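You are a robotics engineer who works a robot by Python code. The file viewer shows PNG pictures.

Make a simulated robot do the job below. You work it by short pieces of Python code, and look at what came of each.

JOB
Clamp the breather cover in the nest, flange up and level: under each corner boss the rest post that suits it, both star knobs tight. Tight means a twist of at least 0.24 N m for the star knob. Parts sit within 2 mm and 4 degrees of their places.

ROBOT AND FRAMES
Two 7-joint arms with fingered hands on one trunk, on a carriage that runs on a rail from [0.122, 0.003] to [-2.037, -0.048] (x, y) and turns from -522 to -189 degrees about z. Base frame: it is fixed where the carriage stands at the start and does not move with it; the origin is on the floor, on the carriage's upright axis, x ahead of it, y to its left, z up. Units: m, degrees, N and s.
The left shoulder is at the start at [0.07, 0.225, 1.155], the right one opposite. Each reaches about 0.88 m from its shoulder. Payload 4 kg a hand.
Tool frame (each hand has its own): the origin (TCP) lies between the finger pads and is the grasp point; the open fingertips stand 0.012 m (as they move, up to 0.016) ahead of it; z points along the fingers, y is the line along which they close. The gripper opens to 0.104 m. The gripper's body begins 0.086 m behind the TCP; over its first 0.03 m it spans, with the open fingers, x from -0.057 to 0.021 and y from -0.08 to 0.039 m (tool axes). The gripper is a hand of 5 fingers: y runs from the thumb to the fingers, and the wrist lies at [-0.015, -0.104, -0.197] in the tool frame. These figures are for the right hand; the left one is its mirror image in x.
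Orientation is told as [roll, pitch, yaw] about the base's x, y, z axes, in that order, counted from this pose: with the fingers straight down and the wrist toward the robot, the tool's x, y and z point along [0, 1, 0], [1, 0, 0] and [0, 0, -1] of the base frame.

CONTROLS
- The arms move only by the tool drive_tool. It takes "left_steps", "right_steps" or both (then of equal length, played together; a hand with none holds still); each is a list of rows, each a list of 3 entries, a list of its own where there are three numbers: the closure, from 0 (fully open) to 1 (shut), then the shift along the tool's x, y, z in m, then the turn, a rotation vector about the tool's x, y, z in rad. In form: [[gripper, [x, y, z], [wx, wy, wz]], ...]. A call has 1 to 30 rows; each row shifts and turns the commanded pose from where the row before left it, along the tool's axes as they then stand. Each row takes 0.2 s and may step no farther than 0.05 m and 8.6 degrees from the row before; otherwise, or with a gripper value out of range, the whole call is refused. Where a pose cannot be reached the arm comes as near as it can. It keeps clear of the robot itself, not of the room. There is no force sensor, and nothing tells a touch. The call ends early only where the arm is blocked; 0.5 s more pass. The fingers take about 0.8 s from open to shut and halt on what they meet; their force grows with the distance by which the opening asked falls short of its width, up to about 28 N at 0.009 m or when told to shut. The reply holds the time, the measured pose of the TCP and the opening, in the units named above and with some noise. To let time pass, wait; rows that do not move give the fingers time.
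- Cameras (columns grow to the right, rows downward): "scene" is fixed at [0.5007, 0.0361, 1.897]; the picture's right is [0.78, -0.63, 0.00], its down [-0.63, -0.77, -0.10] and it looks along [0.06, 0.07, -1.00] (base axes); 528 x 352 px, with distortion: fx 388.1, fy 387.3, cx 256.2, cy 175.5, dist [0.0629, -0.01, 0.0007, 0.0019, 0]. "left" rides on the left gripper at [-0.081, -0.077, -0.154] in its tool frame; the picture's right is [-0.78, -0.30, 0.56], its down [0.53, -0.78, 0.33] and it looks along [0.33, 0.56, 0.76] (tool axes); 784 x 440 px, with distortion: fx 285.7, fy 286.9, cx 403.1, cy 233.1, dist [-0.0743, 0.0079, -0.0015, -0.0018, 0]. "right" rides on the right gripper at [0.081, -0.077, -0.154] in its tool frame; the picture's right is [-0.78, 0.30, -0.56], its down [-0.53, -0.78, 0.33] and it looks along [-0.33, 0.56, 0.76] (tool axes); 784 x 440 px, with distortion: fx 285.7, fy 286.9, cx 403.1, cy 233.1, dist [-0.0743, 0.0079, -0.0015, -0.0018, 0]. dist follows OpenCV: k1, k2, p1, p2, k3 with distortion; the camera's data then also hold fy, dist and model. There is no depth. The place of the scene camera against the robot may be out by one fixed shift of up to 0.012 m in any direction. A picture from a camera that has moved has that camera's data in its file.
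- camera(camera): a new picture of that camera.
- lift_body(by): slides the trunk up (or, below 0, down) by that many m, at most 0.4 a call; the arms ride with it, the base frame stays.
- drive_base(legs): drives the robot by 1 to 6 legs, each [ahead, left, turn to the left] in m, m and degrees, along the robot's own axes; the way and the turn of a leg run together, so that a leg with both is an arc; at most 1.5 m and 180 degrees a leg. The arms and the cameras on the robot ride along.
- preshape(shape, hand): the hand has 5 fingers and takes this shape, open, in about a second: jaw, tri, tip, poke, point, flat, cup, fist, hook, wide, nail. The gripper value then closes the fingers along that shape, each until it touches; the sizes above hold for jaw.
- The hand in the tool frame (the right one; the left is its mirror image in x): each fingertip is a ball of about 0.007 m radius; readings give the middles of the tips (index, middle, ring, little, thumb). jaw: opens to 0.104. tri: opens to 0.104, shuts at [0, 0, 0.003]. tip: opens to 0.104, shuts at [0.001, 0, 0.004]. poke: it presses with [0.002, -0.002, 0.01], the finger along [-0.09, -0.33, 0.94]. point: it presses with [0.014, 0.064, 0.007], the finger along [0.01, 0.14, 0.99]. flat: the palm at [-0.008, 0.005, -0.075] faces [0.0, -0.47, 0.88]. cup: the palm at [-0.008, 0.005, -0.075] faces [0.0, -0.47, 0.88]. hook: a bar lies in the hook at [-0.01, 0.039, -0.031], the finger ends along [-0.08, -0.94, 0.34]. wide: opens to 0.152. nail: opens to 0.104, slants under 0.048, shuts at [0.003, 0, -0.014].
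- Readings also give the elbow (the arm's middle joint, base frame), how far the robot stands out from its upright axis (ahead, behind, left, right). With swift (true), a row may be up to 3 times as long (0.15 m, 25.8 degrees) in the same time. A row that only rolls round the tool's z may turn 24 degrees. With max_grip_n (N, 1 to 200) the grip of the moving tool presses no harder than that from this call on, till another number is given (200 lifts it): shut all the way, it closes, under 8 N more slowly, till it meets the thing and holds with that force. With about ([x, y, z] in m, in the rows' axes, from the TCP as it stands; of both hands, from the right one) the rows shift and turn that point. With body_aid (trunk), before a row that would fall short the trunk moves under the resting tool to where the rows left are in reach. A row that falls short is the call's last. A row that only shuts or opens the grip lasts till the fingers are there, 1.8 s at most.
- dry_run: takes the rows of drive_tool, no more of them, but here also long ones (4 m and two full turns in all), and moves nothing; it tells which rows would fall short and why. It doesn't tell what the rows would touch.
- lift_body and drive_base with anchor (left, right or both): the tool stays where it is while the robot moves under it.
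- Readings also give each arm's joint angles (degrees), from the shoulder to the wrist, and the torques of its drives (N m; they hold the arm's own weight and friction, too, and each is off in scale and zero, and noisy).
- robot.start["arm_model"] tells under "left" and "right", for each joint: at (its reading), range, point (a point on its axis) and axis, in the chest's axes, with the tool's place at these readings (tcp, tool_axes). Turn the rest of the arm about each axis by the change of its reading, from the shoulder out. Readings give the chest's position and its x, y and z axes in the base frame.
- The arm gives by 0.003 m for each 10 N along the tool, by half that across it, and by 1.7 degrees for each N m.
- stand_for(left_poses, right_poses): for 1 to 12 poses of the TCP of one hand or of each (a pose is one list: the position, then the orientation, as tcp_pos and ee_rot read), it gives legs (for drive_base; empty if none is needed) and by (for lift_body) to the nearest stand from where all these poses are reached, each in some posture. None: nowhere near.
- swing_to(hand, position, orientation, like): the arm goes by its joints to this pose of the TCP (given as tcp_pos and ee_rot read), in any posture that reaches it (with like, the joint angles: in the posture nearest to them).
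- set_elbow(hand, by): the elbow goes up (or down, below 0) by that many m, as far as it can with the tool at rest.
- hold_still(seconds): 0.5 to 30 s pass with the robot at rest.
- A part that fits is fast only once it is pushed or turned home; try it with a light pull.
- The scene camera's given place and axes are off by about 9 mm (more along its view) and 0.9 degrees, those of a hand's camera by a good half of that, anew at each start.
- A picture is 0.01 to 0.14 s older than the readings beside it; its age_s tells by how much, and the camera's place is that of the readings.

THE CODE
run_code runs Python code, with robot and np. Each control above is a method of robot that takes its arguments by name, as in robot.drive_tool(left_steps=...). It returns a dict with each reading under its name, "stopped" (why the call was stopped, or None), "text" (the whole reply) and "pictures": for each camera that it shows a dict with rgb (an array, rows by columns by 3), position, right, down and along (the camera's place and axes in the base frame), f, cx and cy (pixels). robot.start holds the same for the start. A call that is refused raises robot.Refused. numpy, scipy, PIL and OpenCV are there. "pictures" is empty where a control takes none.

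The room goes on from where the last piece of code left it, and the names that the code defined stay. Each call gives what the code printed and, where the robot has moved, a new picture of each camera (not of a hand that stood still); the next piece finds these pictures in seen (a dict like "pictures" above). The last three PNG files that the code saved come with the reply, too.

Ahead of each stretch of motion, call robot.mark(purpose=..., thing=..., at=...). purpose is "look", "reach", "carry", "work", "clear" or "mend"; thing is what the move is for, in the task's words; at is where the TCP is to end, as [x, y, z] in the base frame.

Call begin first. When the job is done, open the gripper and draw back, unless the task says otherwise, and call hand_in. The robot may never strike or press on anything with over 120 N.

Request:
begin()

```text
The code runs in /workdir/runs/start0.
clock: 0.0
left_tcp_pos: [0.4967, 0.3315, 1.0862]
left_ee_rot: [-0.1, 0.0, 0.0]
left_finger_gap: 0.1034
left_shape: jaw
left_fingertips: [[-0.0059, 0.0581, 0.0024], [0.0107, 0.0586, 0.0037], [0.0282, 0.0594, 0.0003], [0.0434, 0.0576, -0.0186], [0.0005, -0.06, 0.0018]]
left_joint angles: [50.3, 49.5, -9.0, 119.5, 57.1, -114.1, 30.4]
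left_joint torques: [12.01, 5.95, 4.88, 1.51, -0.28, 0.74, -0.01]
left_elbow: [0.2575, 0.481, 1.0269]
right_tcp_pos: [0.5765, -0.1465, 1.1768]
right_ee_rot: [0.1, 0.0, 0.1]
right_finger_gap: 0.1036
right_shape: jaw
right_fingertips: [[0.0051, 0.0571, 0.0029], [-0.0108, 0.0589, 0.0046], [-0.0282, 0.0587, 0.0001], [-0.0428, 0.0565, -0.0192], [0.0004, -0.0592, 0.0019]]
right_joint angles: [85.9, 27.2, -43.1, 98.3, 54.2, -115.2, 47.6]
right_joint torques: [12.69, -1.34, 5.07, 0.19, -0.75, 0.14, -0.16]
right_elbow: [0.3811, -0.3673, 1.15]
trunk travel left (down, up): [-0.65, 0.29]
robot x, y, heading: [0.0014, -0.0016, 0.0]
stands out: [0.652, 2.26, 0.562, 0.447]
chest position: [0.0001, 0.0002, 1.1552]
chest axes: [[1.0, 0.0, 0.0], [0.0, 1.0, 0.0], [0.0, 0.0, 1.0]]
at 0 s; pictures: scene, right, left
```

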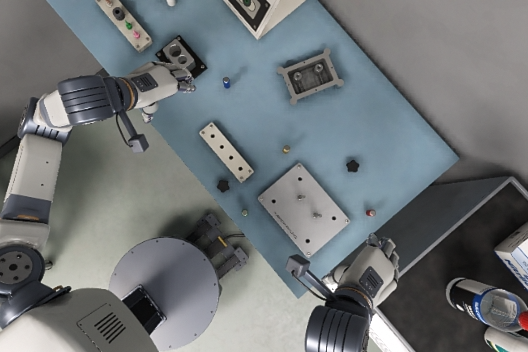

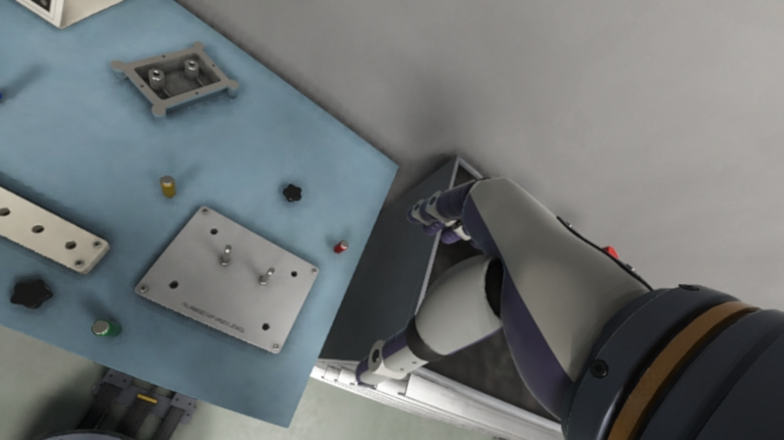

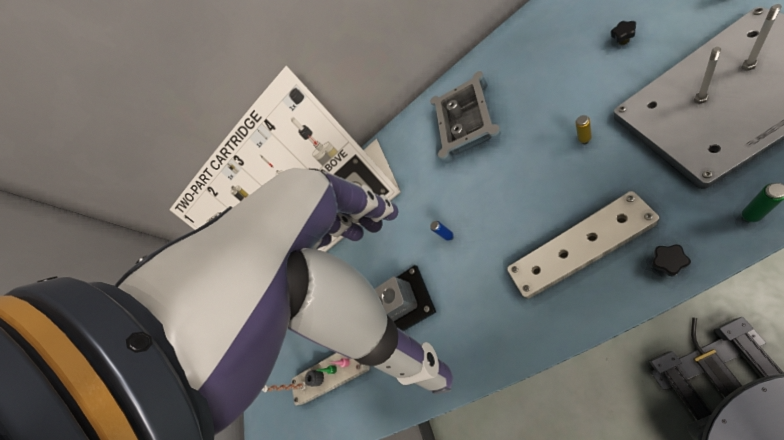

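```python
import numpy as np, cv2
from PIL import Image
S=robot.start
print(S.keys())
for k,v in S['pictures'].items():
    print(k,{a:(b if a!='rgb' else b.shape) for a,b in v.items()})
print(S['arm_model'])
def crop(p,box,sc,name):
    im=Image.fromarray(p['rgb'].astype(np.uint8)).crop(box)
    im=im.resize((im.width*sc,im.height*sc),Image.LANCZOS); im.save(name)
crop(S['pictures']['scene'],(180,30,400,270),5,'a.png')
crop(S['pictures']['right'],(0,20,400,380),3,'b.png')
crop(S['pictures']['left'],(410,0,784,310),3,'c.png')
```

```text
dict_keys(['stopped', 'text', 'clock', 'left_tcp_pos', 'left_ee_rot', 'left_finger_gap', 'left_shape', 'left_fingertips', 'left_joint angles', 'left_joint torques', 'left_elbow', 'right_tcp_pos', 'right_ee_rot', 'right_finger_gap', 'right_shape', 'right_fingertips', 'right_joint angles', 'right_joint torques', 'right_elbow', 'trunk travel left (down, up)', 'robot x, y, heading', 'stands out', 'chest position', 'chest axes', 'pictures', 'arm_model'])
scene {'position': array([0.5007, 0.0361, 1.897 ]), 'right': array([ 0.7768, -0.6298,  0.    ]), 'down': array([-0.6268, -0.7732, -0.0962]), 'along': array([ 0.0606,  0.0748, -0.9954]), 'f': 388.1, 'cx': 256.2, 'cy': 175.5, 'fy': 387.3, 'dist': array([ 0.0629, -0.01  ,  0.0007,  0.0019,  0.    ]), 'model': 'radial', 'age_s': 0.049, 'rgb': (352, 528, 3)}
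right {'position': array([ 0.4994, -0.0658,  1.3303]), 'right': array([ 0.2966, -0.7763,  0.5562]), 'down': array([-0.7768, -0.535 , -0.3325]), 'along': array([ 0.5556, -0.3334, -0.7617]), 'f': 285.7, 'cx': 403.1, 'cy': 233.1, 'fy': 286.9, 'dist': array([-0.0743,  0.0079, -0.0015, -0.0018,  0.    ]), 'model': 'radial', 'age_s': 0.026, 'rgb': (440, 784, 3)}
left {'position': array([0.4203, 0.2502, 1.2412]), 'right': array([-0.2964, -0.7763, -0.5564]), 'down': array([-0.7775,  0.5345, -0.3316]), 'along': array([ 0.5548,  0.3344, -0.7619]), 'f': 285.7, 'cx': 403.1, 'cy': 233.1, 'fy': 286.9, 'dist': array([-0.0743,  0.0079, -0.0015, -0.0018,  0.    ]), 'model': 'radial', 'age_s': 0.041, 'rgb': (440, 784, 3)}
{'left': {'at': [50.31, 49.46, -8.97, 119.47, 57.13, -114.13, 30.43], 'range': [[-66.0, 170.0], [-23.0, 147.0], [-147.0, 147.0], [2.0, 144.0], [-164.0, 164.0], [-115.0, 115.0], [-172.0, 172.0]], 'point': [[0.07, 0.155, 0.0], [0.07, 0.225, 0.0], [0.121, 0.3025, -0.0423], [0.2545, 0.4814, -0.1274], [0.3094, 0.4463, -0.046], [0.3927, 0.3457, 0.1281], [0.4258, 0.3457, 0.0842]], 'axis': [[0.0, -1.0, 0.0], [0.6386, 0.0, 0.7695], [-0.5001, -0.76, 0.415], [0.4781, -0.642, -0.5994], [-0.3825, 0.4622, -0.8001], [-0.4046, -0.8623, -0.3047], [-0.6017, 0.0001, 0.7987]], 'slides': [False, False, False, False, False, False, False], 'tcp': [0.4971, 0.3307, -0.0691], 'tool_axes': [[0.0, 1.0, -0.0001], [1.0, 0.0, -0.0001], [-0.0001, -0.0001, -1.0]]}, 'right': {'at': [85.85, 27.16, -43.15, 98.31, 54.2, -115.17, 47.58], 'range': [[-66.0, 170.0], [-23.0, 147.0], [-147.0, 147.0], [2.0, 144.0], [-164.0, 164.0], [-115.0, 115.0], [-172.0, 172.0]], 'point': [[0.07, -0.155, 0.0], [0.07, -0.225, 0.0], [0.1605, -0.2716, -0.0066], [0.379, -0.368, -0.0078], [0.4213, -0.3069, 0.0654], [0.4718, -0.1615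, 0.2192], [0.5049, -0.1615, 0.1753]], 'axis': [[0.0, -1.0, 0.0], [-0.0723, 0.0, -0.9974], [0.8874, -0.4564, -0.0643], [-0.2827, -0.6492, 0.7062], [0.232, 0.6681, 0.707], [0.5895, -0.6747, 0.4441], [0.6017, -0.0001, -0.7988]], 'slides': [False, False, False, False, False, False, False], 'tcp': [0.5762, -0.1465, 0.022], 'tool_axes': [[0.0003, 1.0, 0.0001], [1.0, -0.0003, -0.0002], [-0.0002, 0.0001, -1.0]]}}
at 0 s; pictures: a.png, b.png, c.png
```

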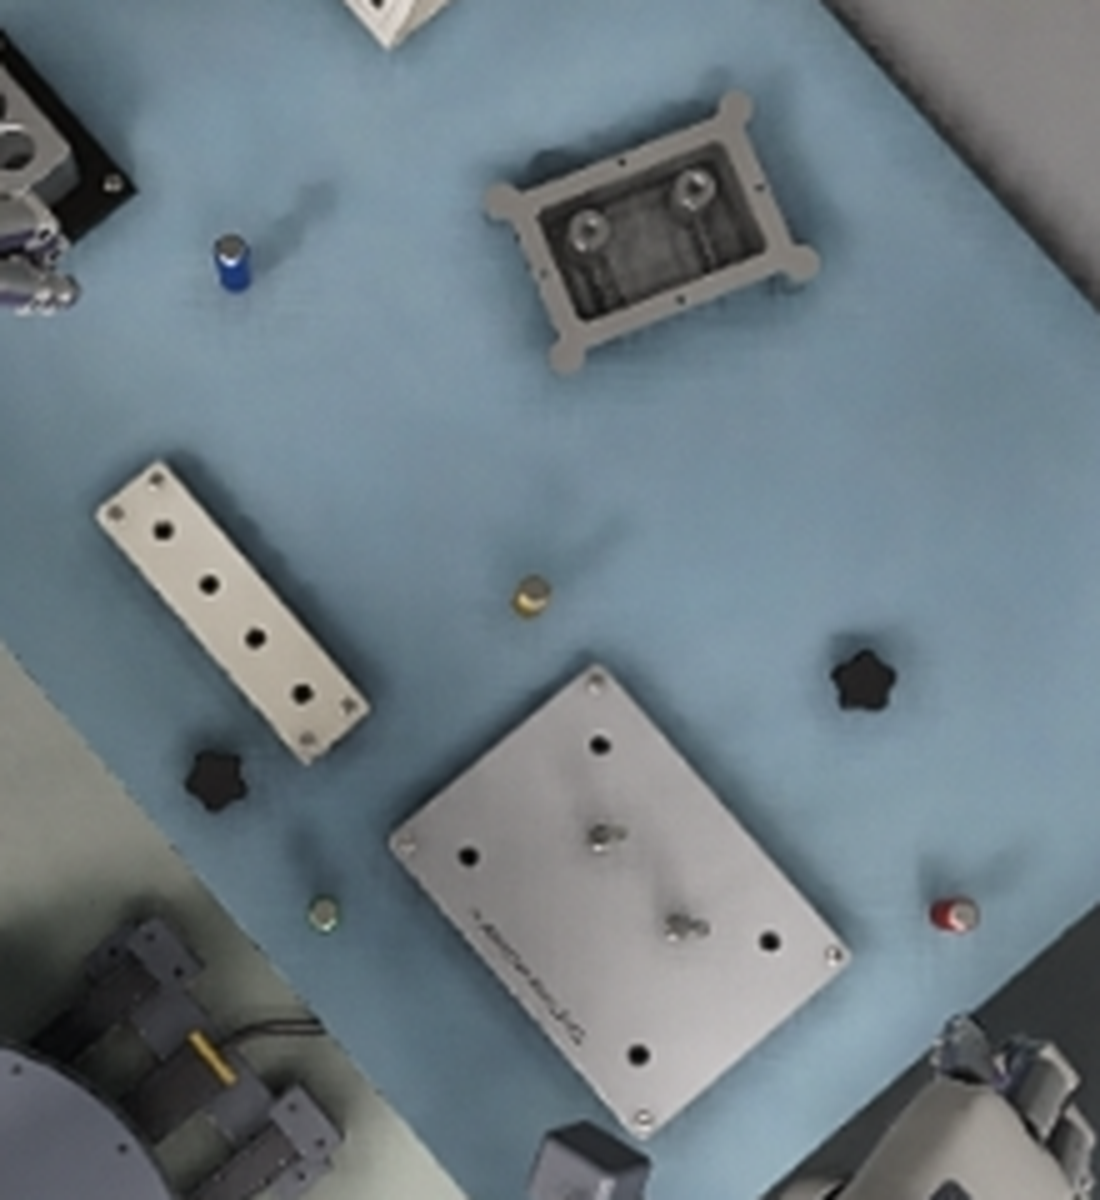

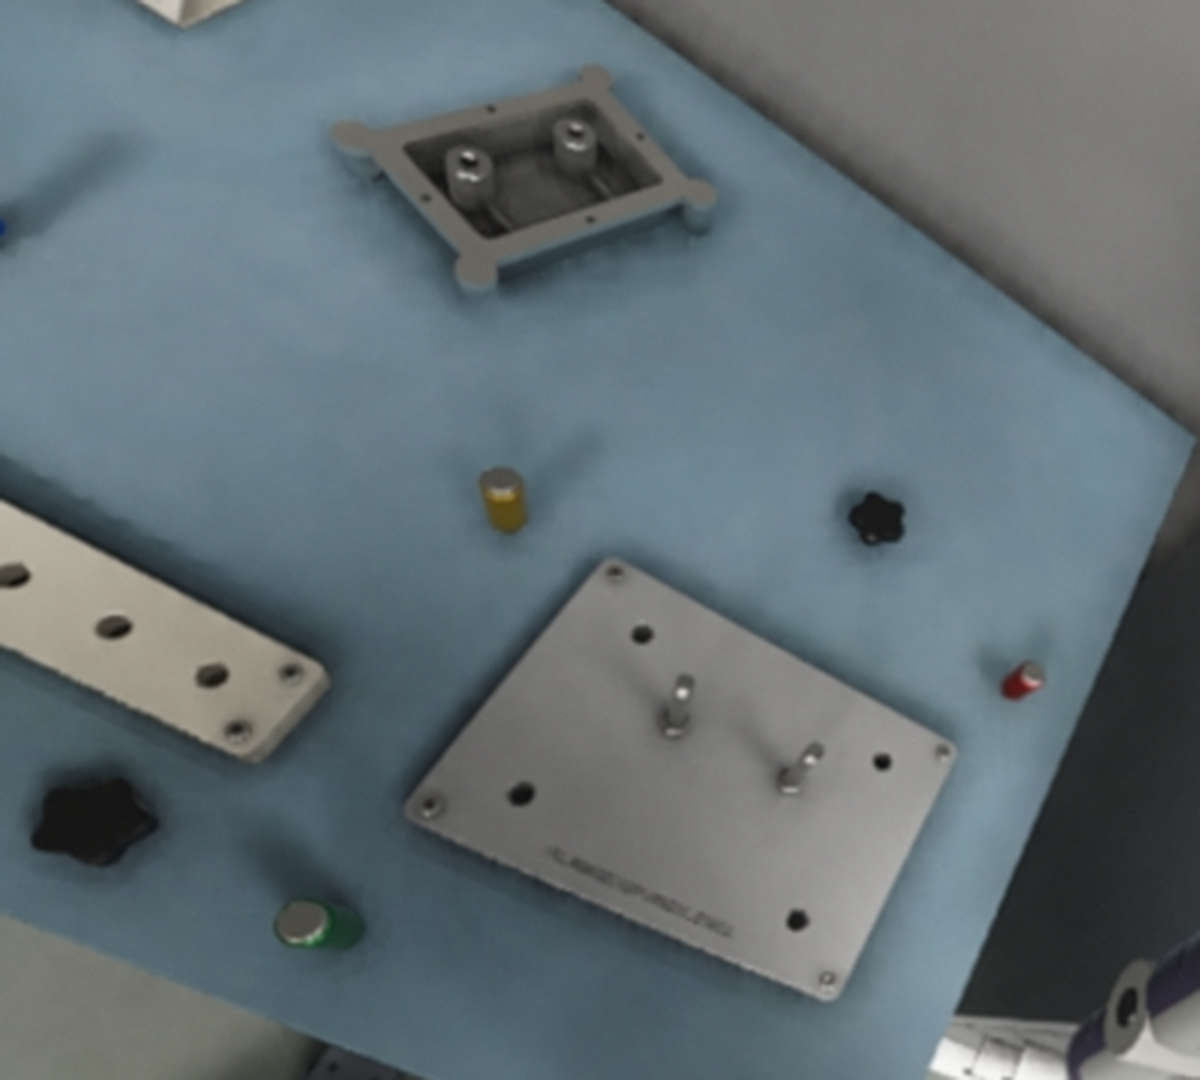

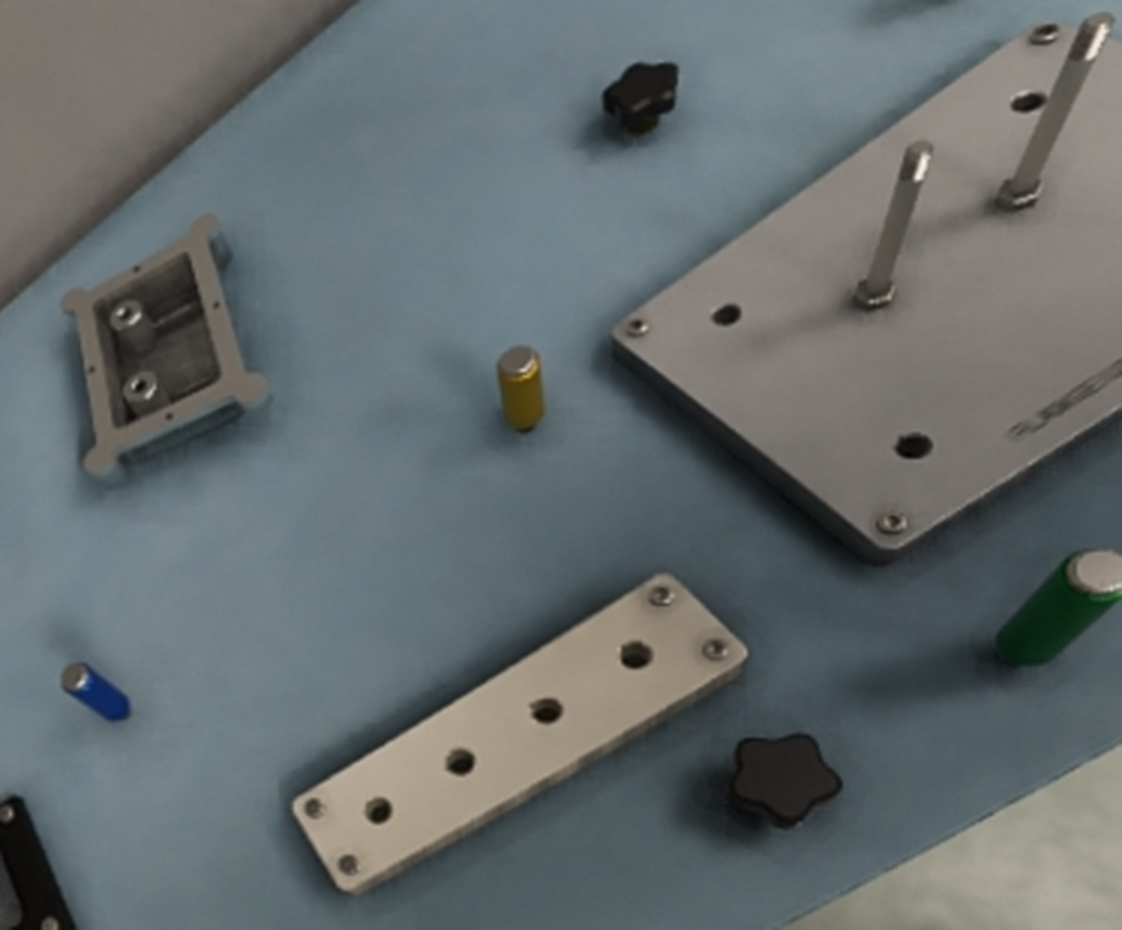

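```python
import time,pickle
from scipy.spatial.transform import Rotation as Rot
from scipy.optimize import least_squares
def grab(cam,n=8):
    ps=[robot.camera(camera=cam)['pictures'][cam] for _ in range(n)]
    p=dict(ps[0]); p['rgb']=np.mean([q['rgb'].astype(float) for q in ps],0)
    for k in ['position','right','down','along']:
        p[k]=np.mean([q[k] for q in ps],0)
    p['all']=np.array([q['position'] for q in ps])
    return p
r=robot.camera(camera='scene'); print(r['text'])
P0={c:grab(c,10) for c in ['scene','left','right']}
for c in P0: print(c,P0[c]['position'],P0[c]['all'].std(0))
def crop(p,box,sc,name,gamma=1.0,grid=True,pts=None):
    a=np.clip(p['rgb'].astype(float),0,255)
    a=255*(a/255)**gamma
    x0,y0,x1,y1=box
    M=np.array([[sc,0,-x0*sc+ (sc-1)/2],[0,sc,-y0*sc+(sc-1)/2]],float)
    im=cv2.warpAffine(a.astype(np.float32),M,(int((x1-x0)*sc),int((y1-y0)*sc)),flags=cv2.INTER_CUBIC)
    im=np.clip(im,0,255).astype(np.uint8).copy()
    if grid:
        st=10 if sc>=5 else (20 if sc>=3 else 50)
        for x in range((x0//st+1)*st,x1,st):
            X=int((x-x0)*sc+(sc-1)/2); cv2.line(im,(X,0),(X,8),(255,255,0),1); cv2.putText(im,str(x),(X-12,20),0,0.4,(255,255,0),1)
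        for y in range((y0//st+1)*st,y1,st):
            Y=int((y-y0)*sc+(sc-1)/2); cv2.line(im,(0,Y),(8,Y),(255,255,0),1); cv2.putText(im,str(y),(10,Y+4),0,0.4,(255,255,0),1)
    if pts is not None:
        for q in np.atleast_2d(pts):
            X=(q[0]-x0)*sc+(sc-1)/2;Y=(q[1]-y0)*sc+(sc-1)/2
            if abs(X)<1e4 and abs(Y)<1e4: cv2.circle(im,(int(round(X)),int(round(Y))),1,(255,0,0),-1)
    if name: Image.fromarray(im).save(name)
    return im
crop(P0['right'],(100,30,250,130),8,'a.png',0.8)
crop(P0['left'],(415,60,515,170),9,'b.png',0.8)
crop(P0['scene'],(265,35,355,115),11,'c.png',0.8)
```

```text
taken
scene [0.5007 0.0361 1.897 ] [0.00000000e+00 6.93889390e-18 2.22044605e-16]
left [0.4203 0.2502 1.2412] [0.00000000e+00 0.00000000e+00 2.22044605e-16]
right [ 0.4994 -0.0658  1.3303] [5.55111512e-17 1.38777878e-17 2.22044605e-16]
at 0 s; pictures: a.png, b.png, c.png
```

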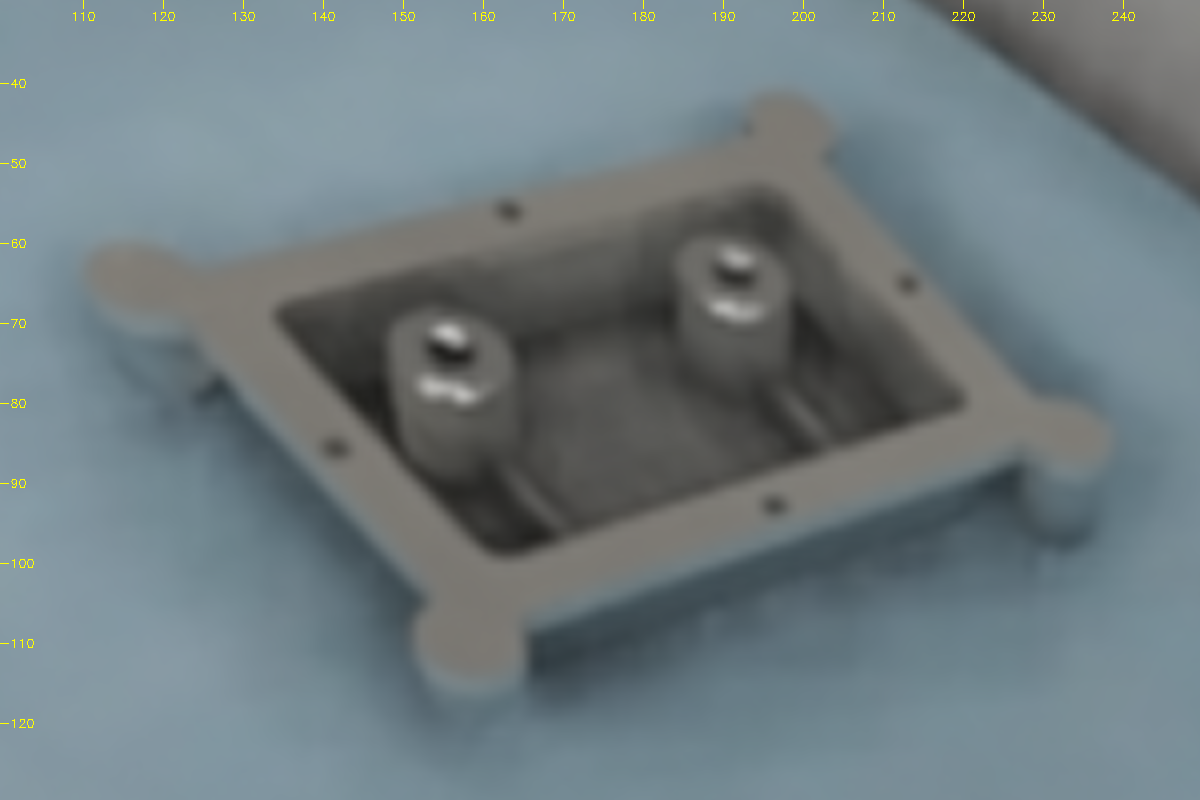

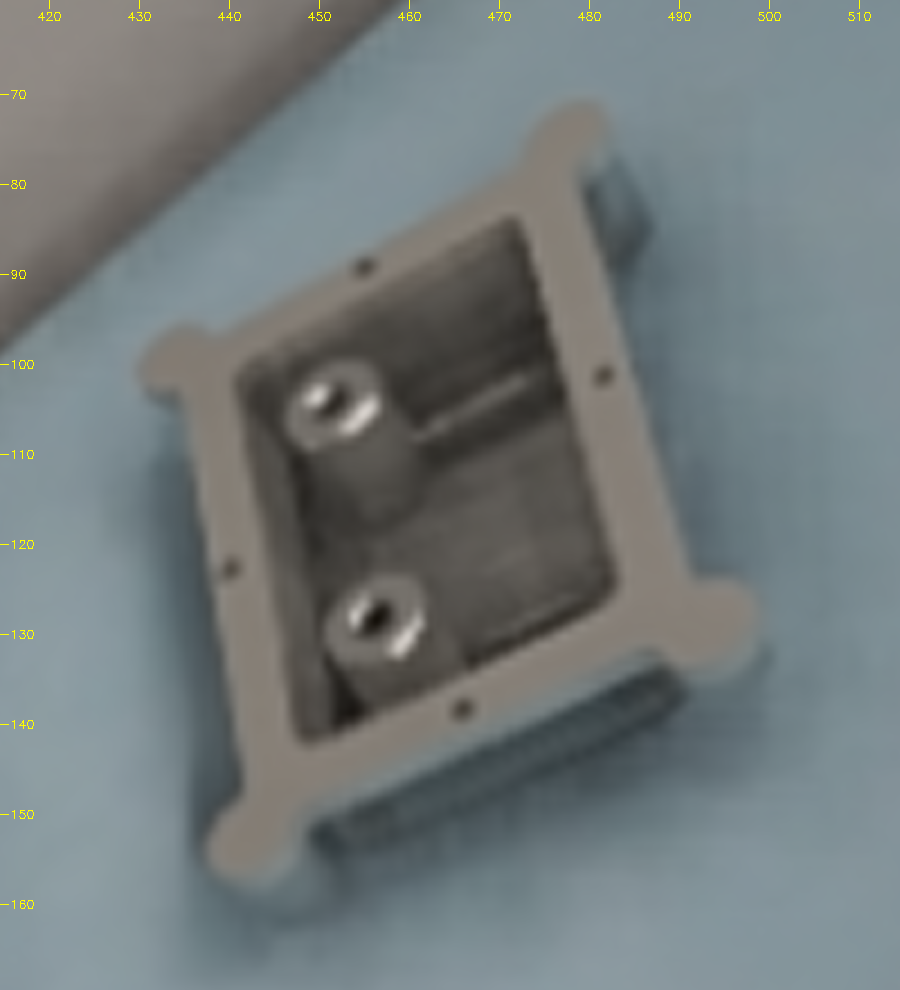

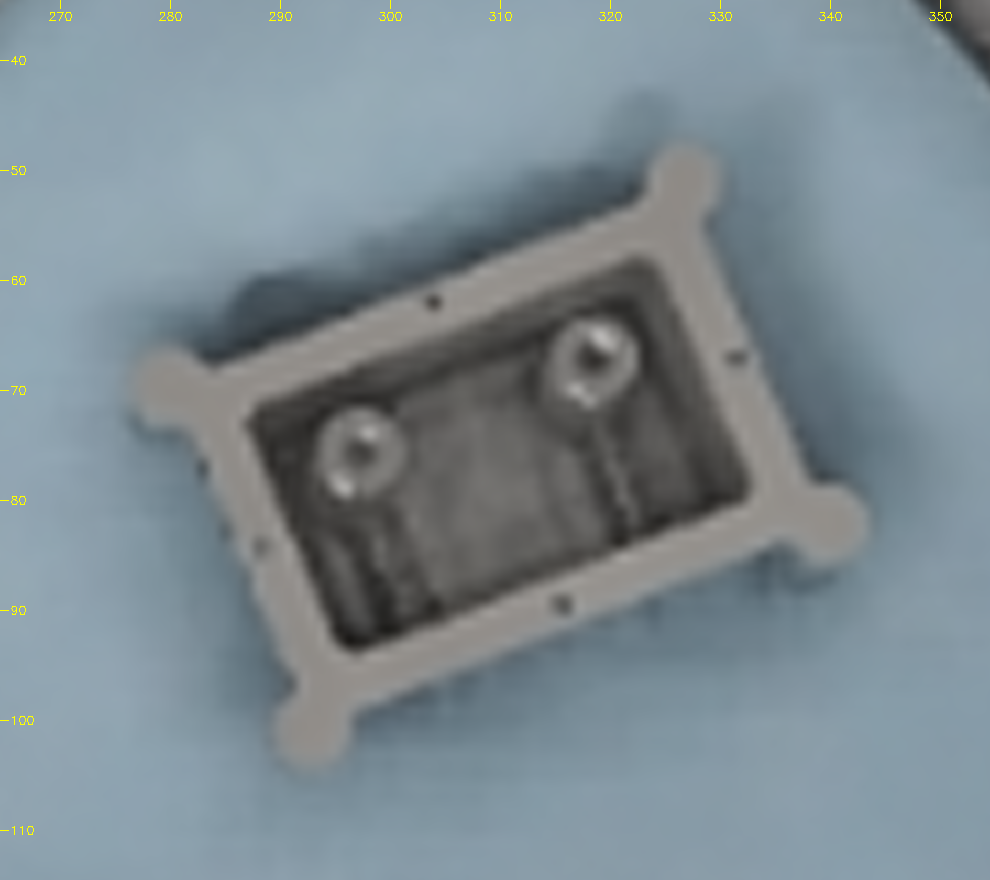

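```python
crop(P0['right'],(125,165,365,365),5,'a.png',0.9)
crop(P0['left'],(565,0,784,230),5,'b.png',0.9)
crop(P0['scene'],(235,135,385,265),8,'c.png',0.9)
```

```text
at 0 s; pictures: a.png, b.png, c.png
```

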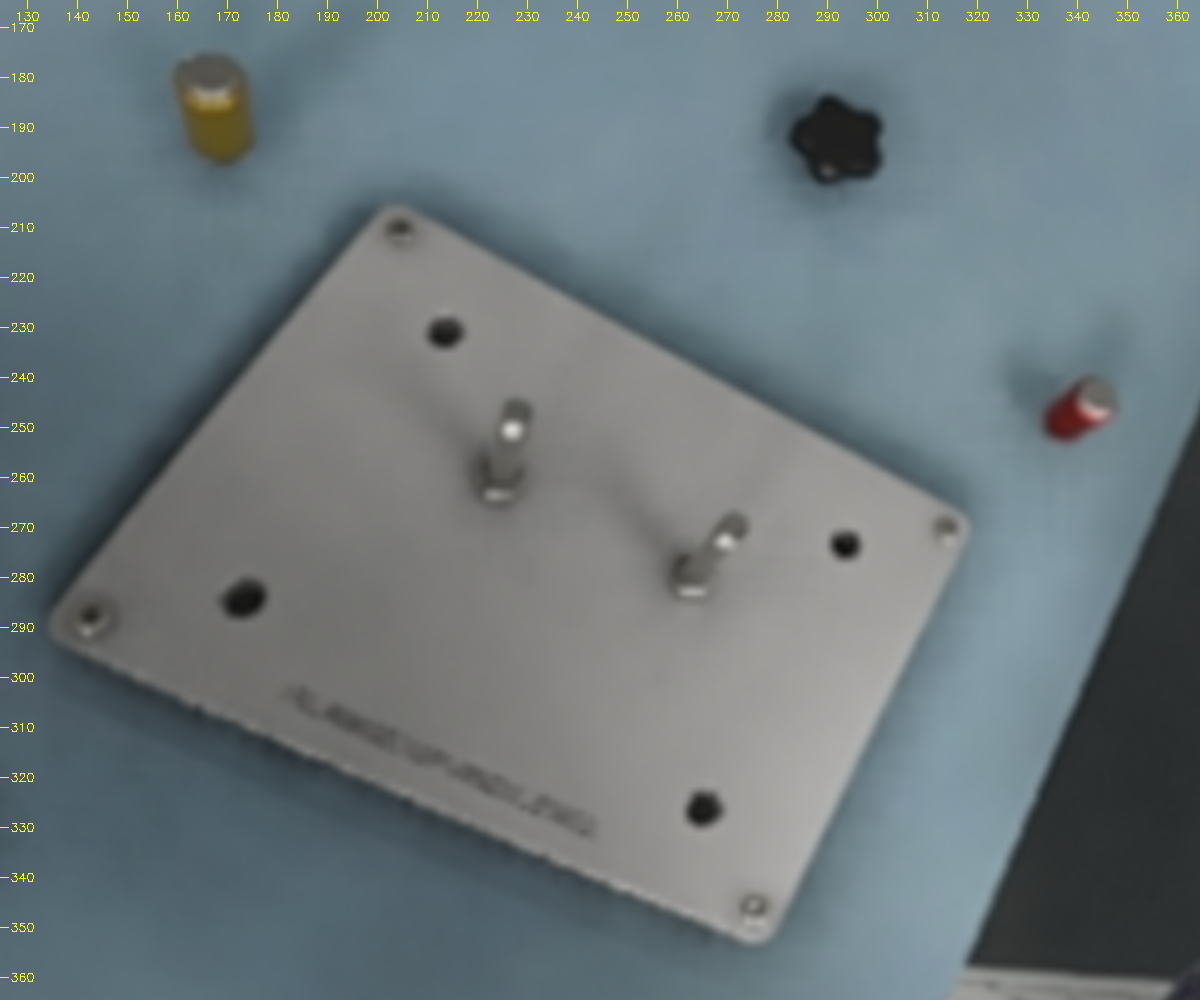

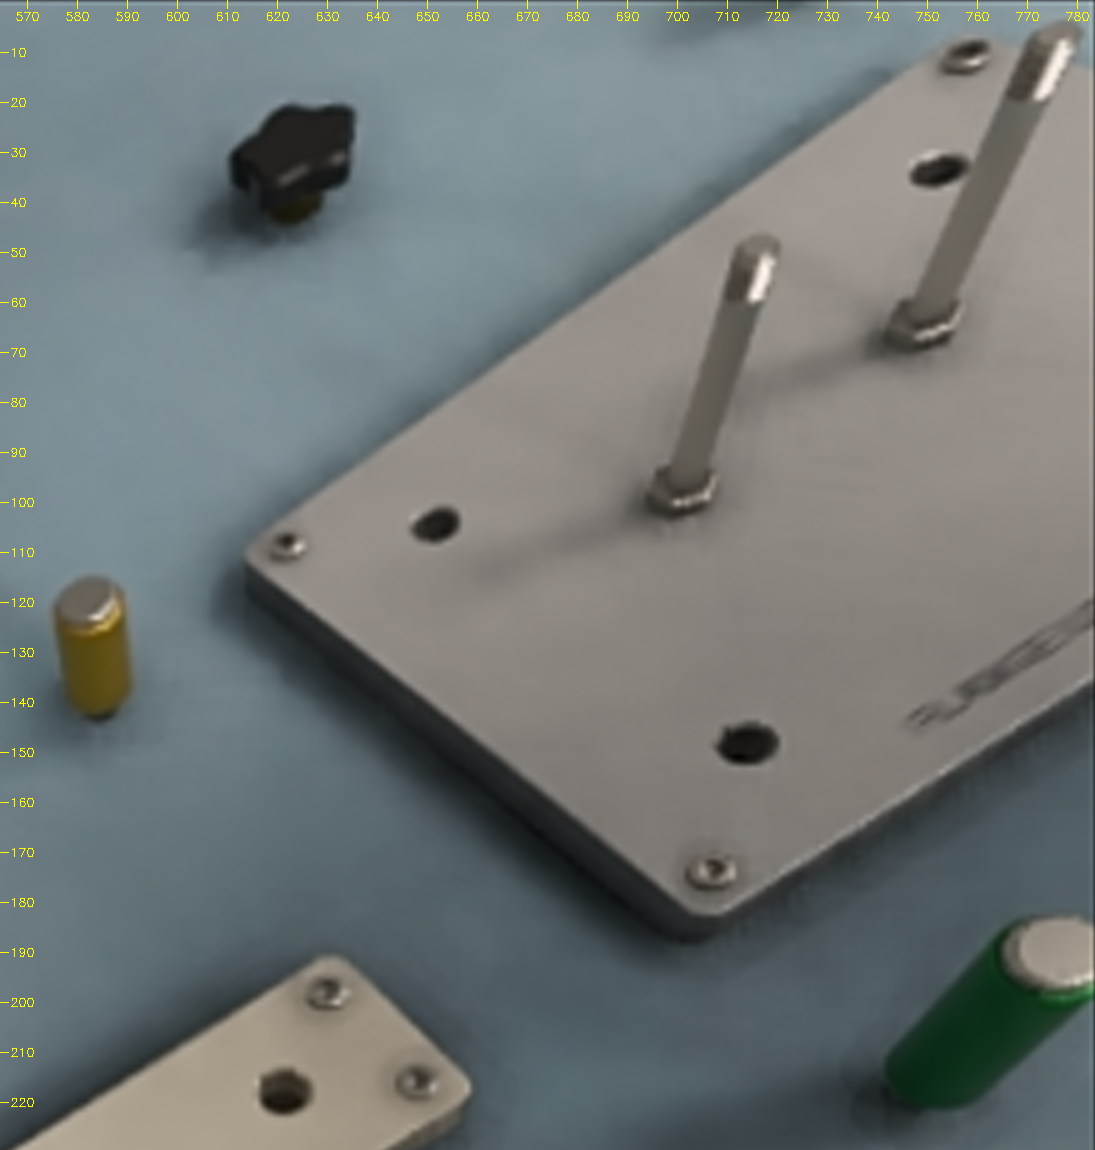

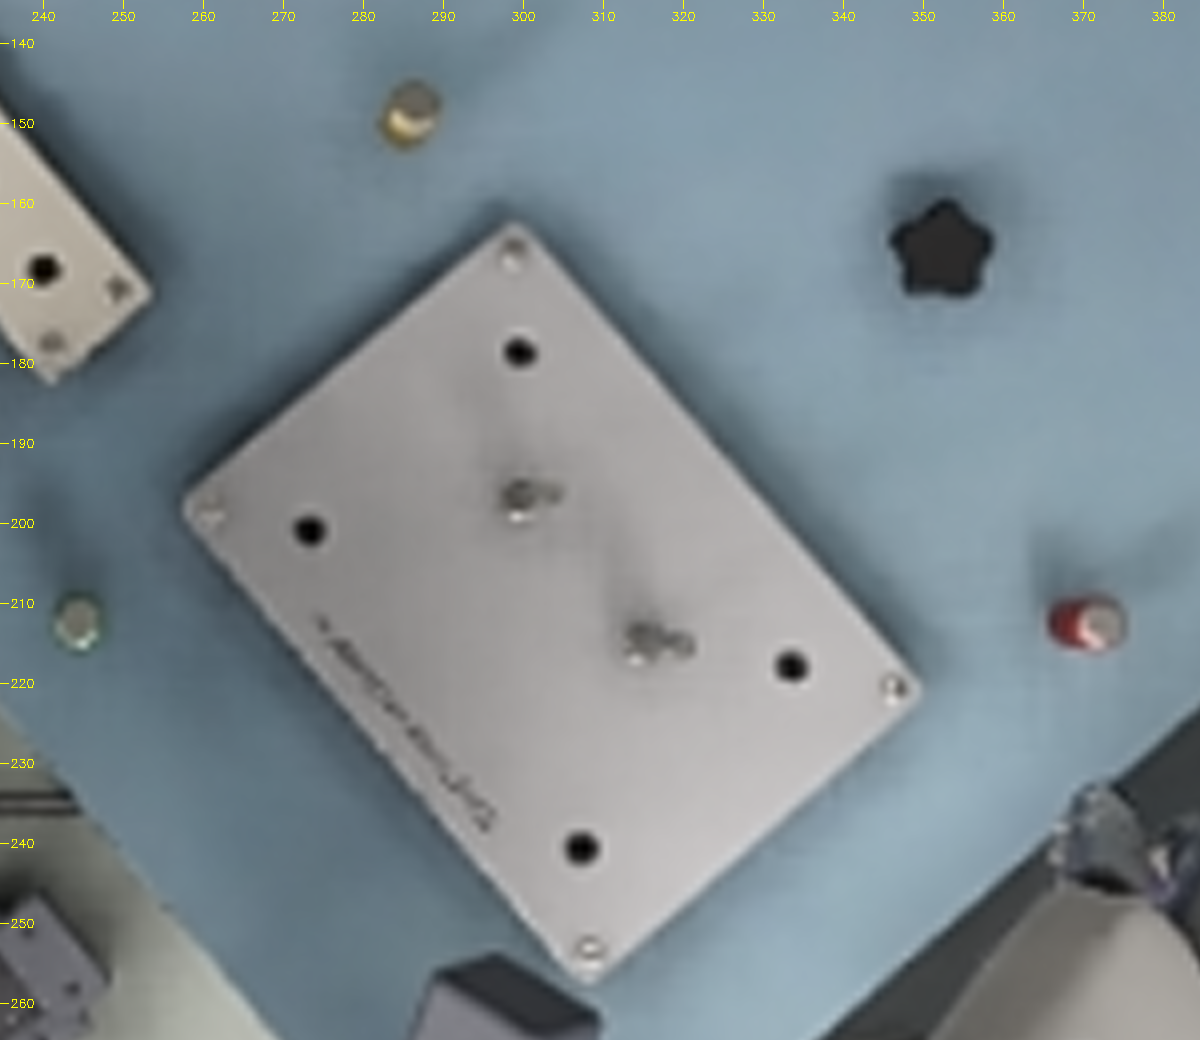

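```python
crop(P0['right'],(0,170,190,350),6,'a.png',0.9)
crop(P0['left'],(420,170,784,310),4,'b.png',0.9)
crop(P0['scene'],(185,65,295,225),7,'c.png',0.9)
```

```text
at 0 s; pictures: a.png, b.png, c.png
```

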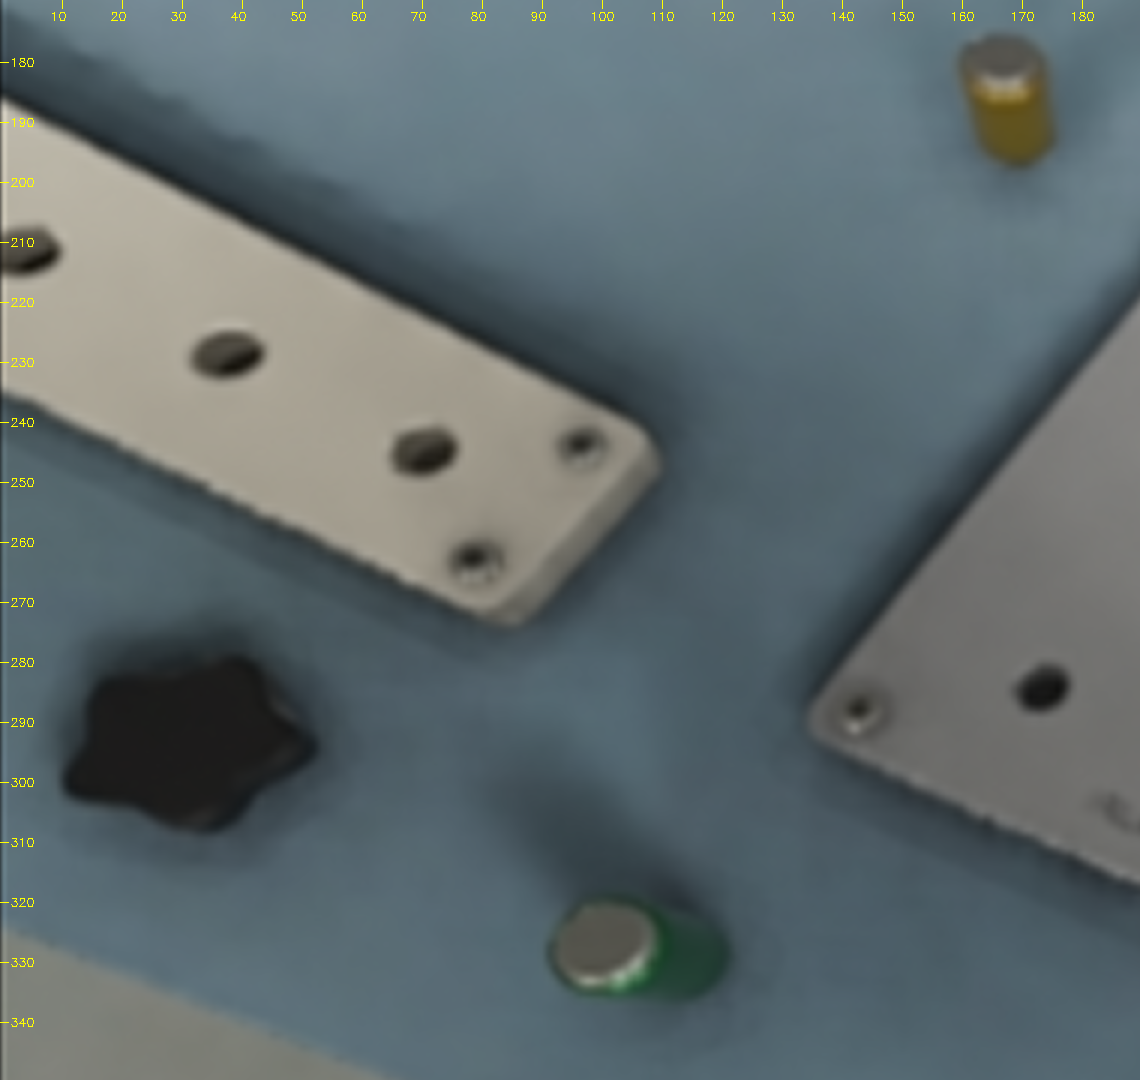

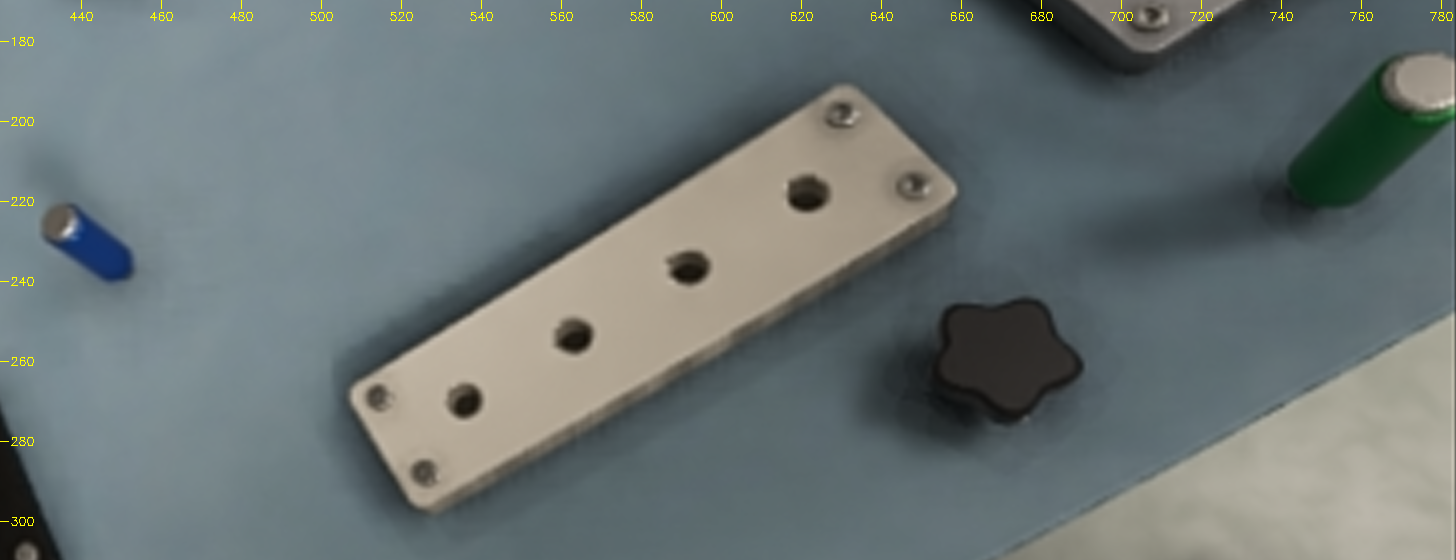

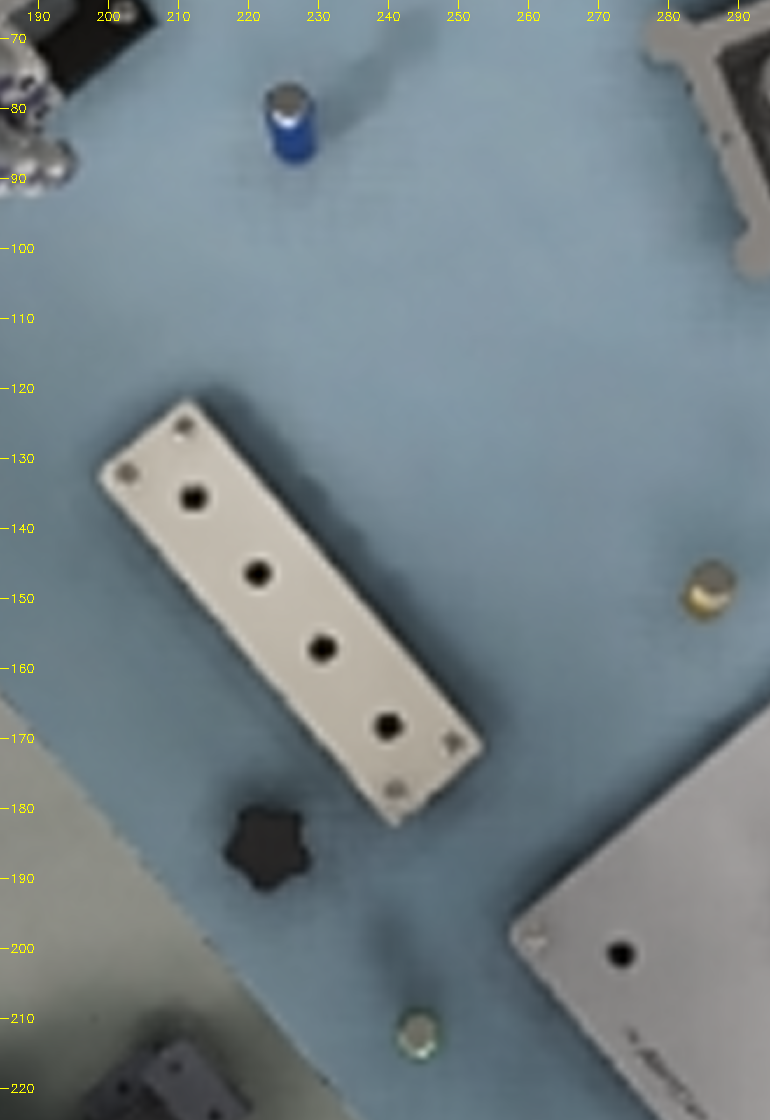

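```python
def camR(p):
    R=np.array([p['right'],p['down'],p['along']]).T
    u,s,vt=np.linalg.svd(R); return u@vt
def projRT(p,R,t,X):
    X=np.atleast_2d(X); c=(X-t)@R
    x=c[:,0]/c[:,2]; y=c[:,1]/c[:,2]; k1,k2,p1,p2,k3=p['dist']; r2=x*x+y*y
    f=1+k1*r2+k2*r2*r2
    xd=x*f+2*p1*x*y+p2*(r2+2*x*x); yd=y*f+p1*(r2+2*y*y)+2*p2*x*y
    return np.c_[p['f']*xd+p['cx'],p['fy']*yd+p['cy']]
CAL={'scene':np.zeros(6),'left':np.zeros(6),'right':np.zeros(6)}
def pose(p,c=None):
    if c is None: c=CAL[p['cam']]
    R=camR(p); return R@Rot.from_rotvec(c[3:]).as_matrix(), p['position']+R@c[:3]
def proj(p,X,c=None):
    R,t=pose(p,c); return projRT(p,R,t,X)
def ray(p,uv,c=None):
    R,t=pose(p,c)
    K=np.array([[p['f'],0,p['cx']],[0,p['fy'],p['cy']],[0,0,1]])
    n=cv2.undistortPointsIter(np.array(uv,float).reshape(-1,1,2),K,np.array(p['dist']),None,None,(3,50,1e-9)).reshape(-1,2)
    d=np.c_[n,np.ones(len(n))]@R.T
    return t,d/np.linalg.norm(d,axis=1)[:,None]
def onz(p,uv,z,c=None):
    t,d=ray(p,uv,c); return (t+d*((z-t[2])/d[:,2])[:,None]).squeeze()
def tri(obs):
    A=np.zeros((3,3));b=np.zeros(3)
    for p,uv in obs:
        t,d=ray(p,uv); M=np.eye(3)-np.outer(d[0],d[0]); A+=M;b+=M@t
    return np.linalg.solve(A,b)
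for c in P0: P0[c]['cam']=c
def blob(p,uv,r,frac=0.5):
    g=p['rgb'].mean(2); u,v=uv
    sc=8
    M=np.array([[sc,0,-(u-r)*sc],[0,sc,-(v-r)*sc]],float)
    n=int(2*r*sc)+1
    w=cv2.warpAffine(g.astype(np.float32),M,(n,n),flags=cv2.INTER_CUBIC)
    bg=np.median(np.r_[w[0],w[-1],w[:,0],w[:,-1]]); mn=w[n//4:3*n//4,n//4:3*n//4].min()
    m=(w<mn+(bg-mn)*frac).astype(np.uint8)
    k,lab,st,cen=cv2.connectedComponentsWithStats(m)
    i=lab[n//2,n//2]
    if i==0: i=1+np.argmin(np.linalg.norm(cen[1:]-n/2,axis=1))
    return cen[i]/sc+[u-r,v-r]
s,l,r_=P0['scene'],P0['left'],P0['right']
OBS={}
def add(name,p,uv,r=None,frac=0.6,sig=0.3):
    if r: uv=blob(p,uv,r,frac)
    OBS.setdefault(name,[]).append((p,np.array(uv,float),sig))
add('hFL',s,(299.5,178.6),4);add('hNL',s,(273.3,201),4);add('hFR',s,(333.5,217.8),4);add('hNR',s,(307.2,240.6),4)
add('hFL',r_,(213.6,231),7);add('hNL',r_,(173.4,284.2),7);add('hFR',r_,(293.6,273.6),7);add('hNR',r_,(265.2,326.2),7)
add('hFL',l,(651.8,104.3),8);add('hNL',l,(714,148.3),9);add('hFR',l,(752.2,33.5),sig=0.5)
add('r1',s,(212,135.7),4);add('r2',s,(221.3,146.4),4);add('r3',s,(230.6,157.1),4);add('r4',s,(240,168.2),4)
add('r1',l,(535.8,269.6),8,0.75);add('r2',l,(563,253.5),8,0.75);add('r3',l,(592,236.5),8,0.75);add('r4',l,(621.5,217.8),8,0.75)
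add('r3',r_,(37.5,228.7),9,0.75);add('r4',r_,(70.3,244.8),9,0.75)
# cover flange holes
add('cA',s,(303.9,61.8),1.8);add('cB',s,(331.6,67),1.8);add('cC',s,(315.6,89.4),1.8);add('cD',s,(288.2,84.1),sig=0.4)
add('cA',r_,(163.3,56),2.5);add('cB',r_,(213,65.2),2.5);add('cC',r_,(196.4,92.8),2.5);add('cD',r_,(141.6,85.6),2.5)
add('cA',l,(440.1,122.8),2.2);add('cB',l,(455,89.1),2.2);add('cC',l,(481.5,101.3),2.2);add('cD',l,(465.9,138.3),2.2)
add('yT',s,(286.5,147.6),sig=0.6);add('yT',r_,(166.5,179.2),sig=0.6);add('yT',l,(582.8,119.5),sig=0.6)
add('gT',s,(244.2,212.3),sig=0.6);add('gT',r_,(100.3,326.6),sig=0.6);add('gT',l,(776,189.7),sig=0.8)
add('rT',s,(372.4,212.6),sig=0.6);add('rT',r_,(343.8,243.6),sig=0.6)
add('bT',s,(225.7,79),sig=0.6);add('bT',l,(434.5,225),sig=0.6)
add('k1',s,(352.3,166.1),sig=0.5);add('k1',r_,(292.2,191.5),sig=0.8);add('k1',l,(623.6,28),sig=0.8)
add('k2',s,(222.6,185.3),sig=0.5);add('k2',r_,(29,292),sig=1);add('k2',l,(671,258.5),sig=0.8)
add('sL',s,(303.5,196.3),sig=0.7);add('sL',r_,(227.8,247),sig=0.7);add('sL',l,(716.5,49),sig=0.8)
add('sR',s,(319.7,215),sig=0.7);add('sR',r_,(271.3,269.6),sig=0.7);add('sR',l,(775.5,7),sig=0.8)
PTS={}
def bundle(verbose=True):
    names=[n for n in OBS if len(OBS[n])>=2]
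    X0=np.array([tri([(p,uv) for p,uv,_ in OBS[n]]) for n in names])
    cams=['scene','left','right']
    def f(x):
        C={c:x[6*i:6*i+6] for i,c in enumerate(cams)}
        X=x[18:].reshape(-1,3); res=[]
        for n,Xi in zip(names,X):
            for p,uv,sg in OBS[n]: res+=list((proj(p,Xi,C[p['cam']])[0]-uv)/sg)
        res+=list(C['scene']/np.r_[.008,.008,.01,[.009]*3])
        for c in cams[1:]: res+=list(C[c]/np.r_[.003,.003,.004,[.005]*3])
        D=dict(zip(names,X))
        for grp in (['hFL','hNL','hFR','hNR'],['r1','r2','r3','r4'],['cA','cB','cC','cD']):
            z=np.array([D[g][2] for g in grp]); res+=list((z-z.mean())/0.0002)
        res.append((D['k1'][2]-D['k2'][2])/0.0005)
        return np.array(res)
    o=least_squares(f,np.r_[np.concatenate([CAL[c] for c in cams]),X0.ravel()],x_scale=0.001)
    for i,c in enumerate(cams): CAL[c]=o.x[6*i:6*i+6].copy()
    for n,X in zip(names,o.x[18:].reshape(-1,3)):
        PTS[n]=X
        if verbose: print(n,X.round(4),[np.round(proj(p,X)[0]-uv,1).tolist() for p,uv,_ in OBS[n]])
    print('cost',o.cost,{c:(np.round(CAL[c][:3]*1000,1),np.round(np.degrees(CAL[c][3:]),2)) for c in cams})
bundle()
```

```text
hFL [0.6499 0.0233 0.8416] [[0.1, 0.0], [-0.1, -0.1], [0.1, -0.0]]
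hNL [0.5557 0.0208 0.8416] [[0.1, 0.0], [-0.1, -0.0], [0.0, -0.1]]
hFR [ 0.6534 -0.1161  0.8416] [[-0.0, 0.1], [0.1, 0.0], [-0.1, 0.3]]
hNR [ 0.5594 -0.1184  0.8416] [[-0.1, -0.0], [0.0, -0.0]]
r1 [0.5375 0.2661 0.8431] [[0.0, -0.1], [0.0, 0.0]]
r2 [0.5386 0.2267 0.8431] [[0.0, -0.1], [0.0, 0.0]]
r3 [0.5395 0.1871 0.8431] [[-0.0, 0.1], [0.1, 0.0], [-0.0, -0.1]]
r4 [0.5408 0.1474 0.8431] [[-0.0, -0.1], [0.1, 0.1], [0.1, -0.1]]
cA [0.8617 0.2667 0.8581] [[0.1, -0.2], [-0.1, -0.0], [0.2, -0.1]]
cB [0.9108 0.2078 0.8581] [[-0.1, -0.0], [0.0, 0.1], [-0.1, -0.0]]
cC [0.8374 0.1862 0.8581] [[0.0, -0.0], [-0.0, 0.1], [-0.0, -0.0]]
cD [0.7882 0.2448 0.8581] [[0.0, 0.1], [0.0, 0.1], [-0.1, 0.0]]
yT [0.6693 0.1091 0.8779] [[-0.2, 0.3], [-0.0, 0.3], [-0.4, -0.2]]
gT [0.4758 0.0456 0.8924] [[-0.0, -0.0], [-0.0, 0.1], [-0.1, -0.1]]
rT [ 0.7378 -0.164   0.8693] [[-0.2, -0.3], [0.2, 0.1]]
bT [0.6595 0.3548 0.883 ] [[0.2, 0.2], [-0.2, 0.1]]
k1 [ 0.7819 -0.0388  0.8504] [[-0.0, -0.2], [0.3, 0.3], [0.1, 0.2]]
k2 [0.4743 0.1388 0.8503] [[0.0, 0.4], [-0.6, 0.7], [-0.5, -0.6]]
sL [ 0.6178 -0.0162  0.9177] [[-0.3, -0.1], [0.2, -0.1], [0.1, 0.1]]
sR [ 0.6193 -0.0787  0.9177] [[-0.2, 0.2], [0.1, -0.1], [-0.0, 0.0]]
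cost 8.95067059900242 {'scene': (array([ 0.3,  7.3, -2.3]), array([-0.14,  0.28, -0.3 ])), 'left': (array([ 1.8, -0.1,  4.3]), array([-0.13, -0.3 ,  0.12])), 'right': (array([ 0.3, -1.4, -4.8]), array([-0.29, -0.18,  0.04]))}
at 0 s; pictures: none, as the robot has not moved
```

```python
add('AD',s,(279.9,69.4),sig=.4);add('AD',r_,(116.6,64.2),sig=.5);add('AD',l,(442,153.2),sig=.5)
add('AB',s,(326.7,50.8),sig=.4);add('AB',r_,(198.4,45),sig=.5);add('AB',l,(434.3,100),sig=.5)
add('BC',s,(340,82),sig=.4);add('BC',r_,(233,83.8),sig=.5);add('BC',l,(477.6,75),sig=.5)
add('CD',s,(293,101),sig=.4);add('CD',r_,(158,109.7),sig=.5);add('CD',l,(493.6,128.8),sig=.5)
add('boreD',s,(297.5,75.6),sig=.4);add('boreD',r_,(155.8,72.6),sig=.5);add('boreD',l,(456.2,128.3),sig=.5)
add('boreB',s,(318.7,66.9),sig=.4);add('boreB',r_,(191.3,63),sig=.5);add('boreB',l,(451.5,104.2),sig=.5)
bundle(False)
for n in ['AD','AB','BC','CD','boreD','boreB','cA','cB','cC','cD']: print(n,PTS[n].round(4))
def circ(c,r,n=40):
    a=np.linspace(0,2*np.pi,n,endpoint=False); return np.array(c)+r*np.c_[np.cos(a),np.sin(a),0*a]
def bossview(p,name,sc=16,w=17,rings=(0,.006,.012,.018,.024,.03)):
    c=PTS[name].copy(); c[2]=PTS['cA'][2]
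    u=proj(p,c-[0,0,.012])[0]; box=(int(u[0]-w),int(u[1]-w),int(u[0]+w),int(u[1]+w))
    a=p['rgb'][box[1]:box[3],box[0]:box[2]]
    q=dict(p); lo,hi=np.percentile(a,1),np.percentile(a,99.5); q['rgb']=(p['rgb']-lo)/(hi-lo)*255
    im=crop(q,box,sc,None,1.0,False); im2=im.copy()
    cols=[(255,0,0),(255,160,0),(255,255,0),(0,255,0),(0,255,255),(255,0,255)]
    for d,col in zip(rings,cols):
        for x in proj(p,circ(c-[0,0,d],0.009)):
            cv2.circle(im2,(int((x[0]-box[0])*sc+sc/2),int((x[1]-box[1])*sc+sc/2)),1,col,-1)
    return np.vstack([im,im2])
for p,n in ((r_,'a.png'),(l,'b.png')):
    Image.fromarray(np.hstack([bossview(p,k,12,16) for k in ['AD','AB','BC','CD']])).save(n)
```

```text
cost 13.56880946013401 {'scene': (array([ 0.5,  7.2, -2.8]), array([-0.15,  0.27, -0.31])), 'left': (array([2. , 0.1, 4.1]), array([-0.12, -0.35,  0.13])), 'right': (array([ 0.3, -1.8, -4.7]), array([-0.35, -0.16,  0.02]))}
AD [0.7964 0.2928 0.8568]
AB [0.9305 0.2517 0.8564]
BC [0.9027 0.1607 0.8571]
CD [0.7685 0.2004 0.8575]
boreD [0.8233 0.2483 0.8587]
boreB [0.8837 0.2302 0.8585]
cA [0.8622 0.2668 0.8574]
cB [0.9114 0.2077 0.8574]
cC [0.8379 0.1862 0.8574]
cD [0.7887 0.2448 0.8574]
at 0 s; pictures: a.png, b.png
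```

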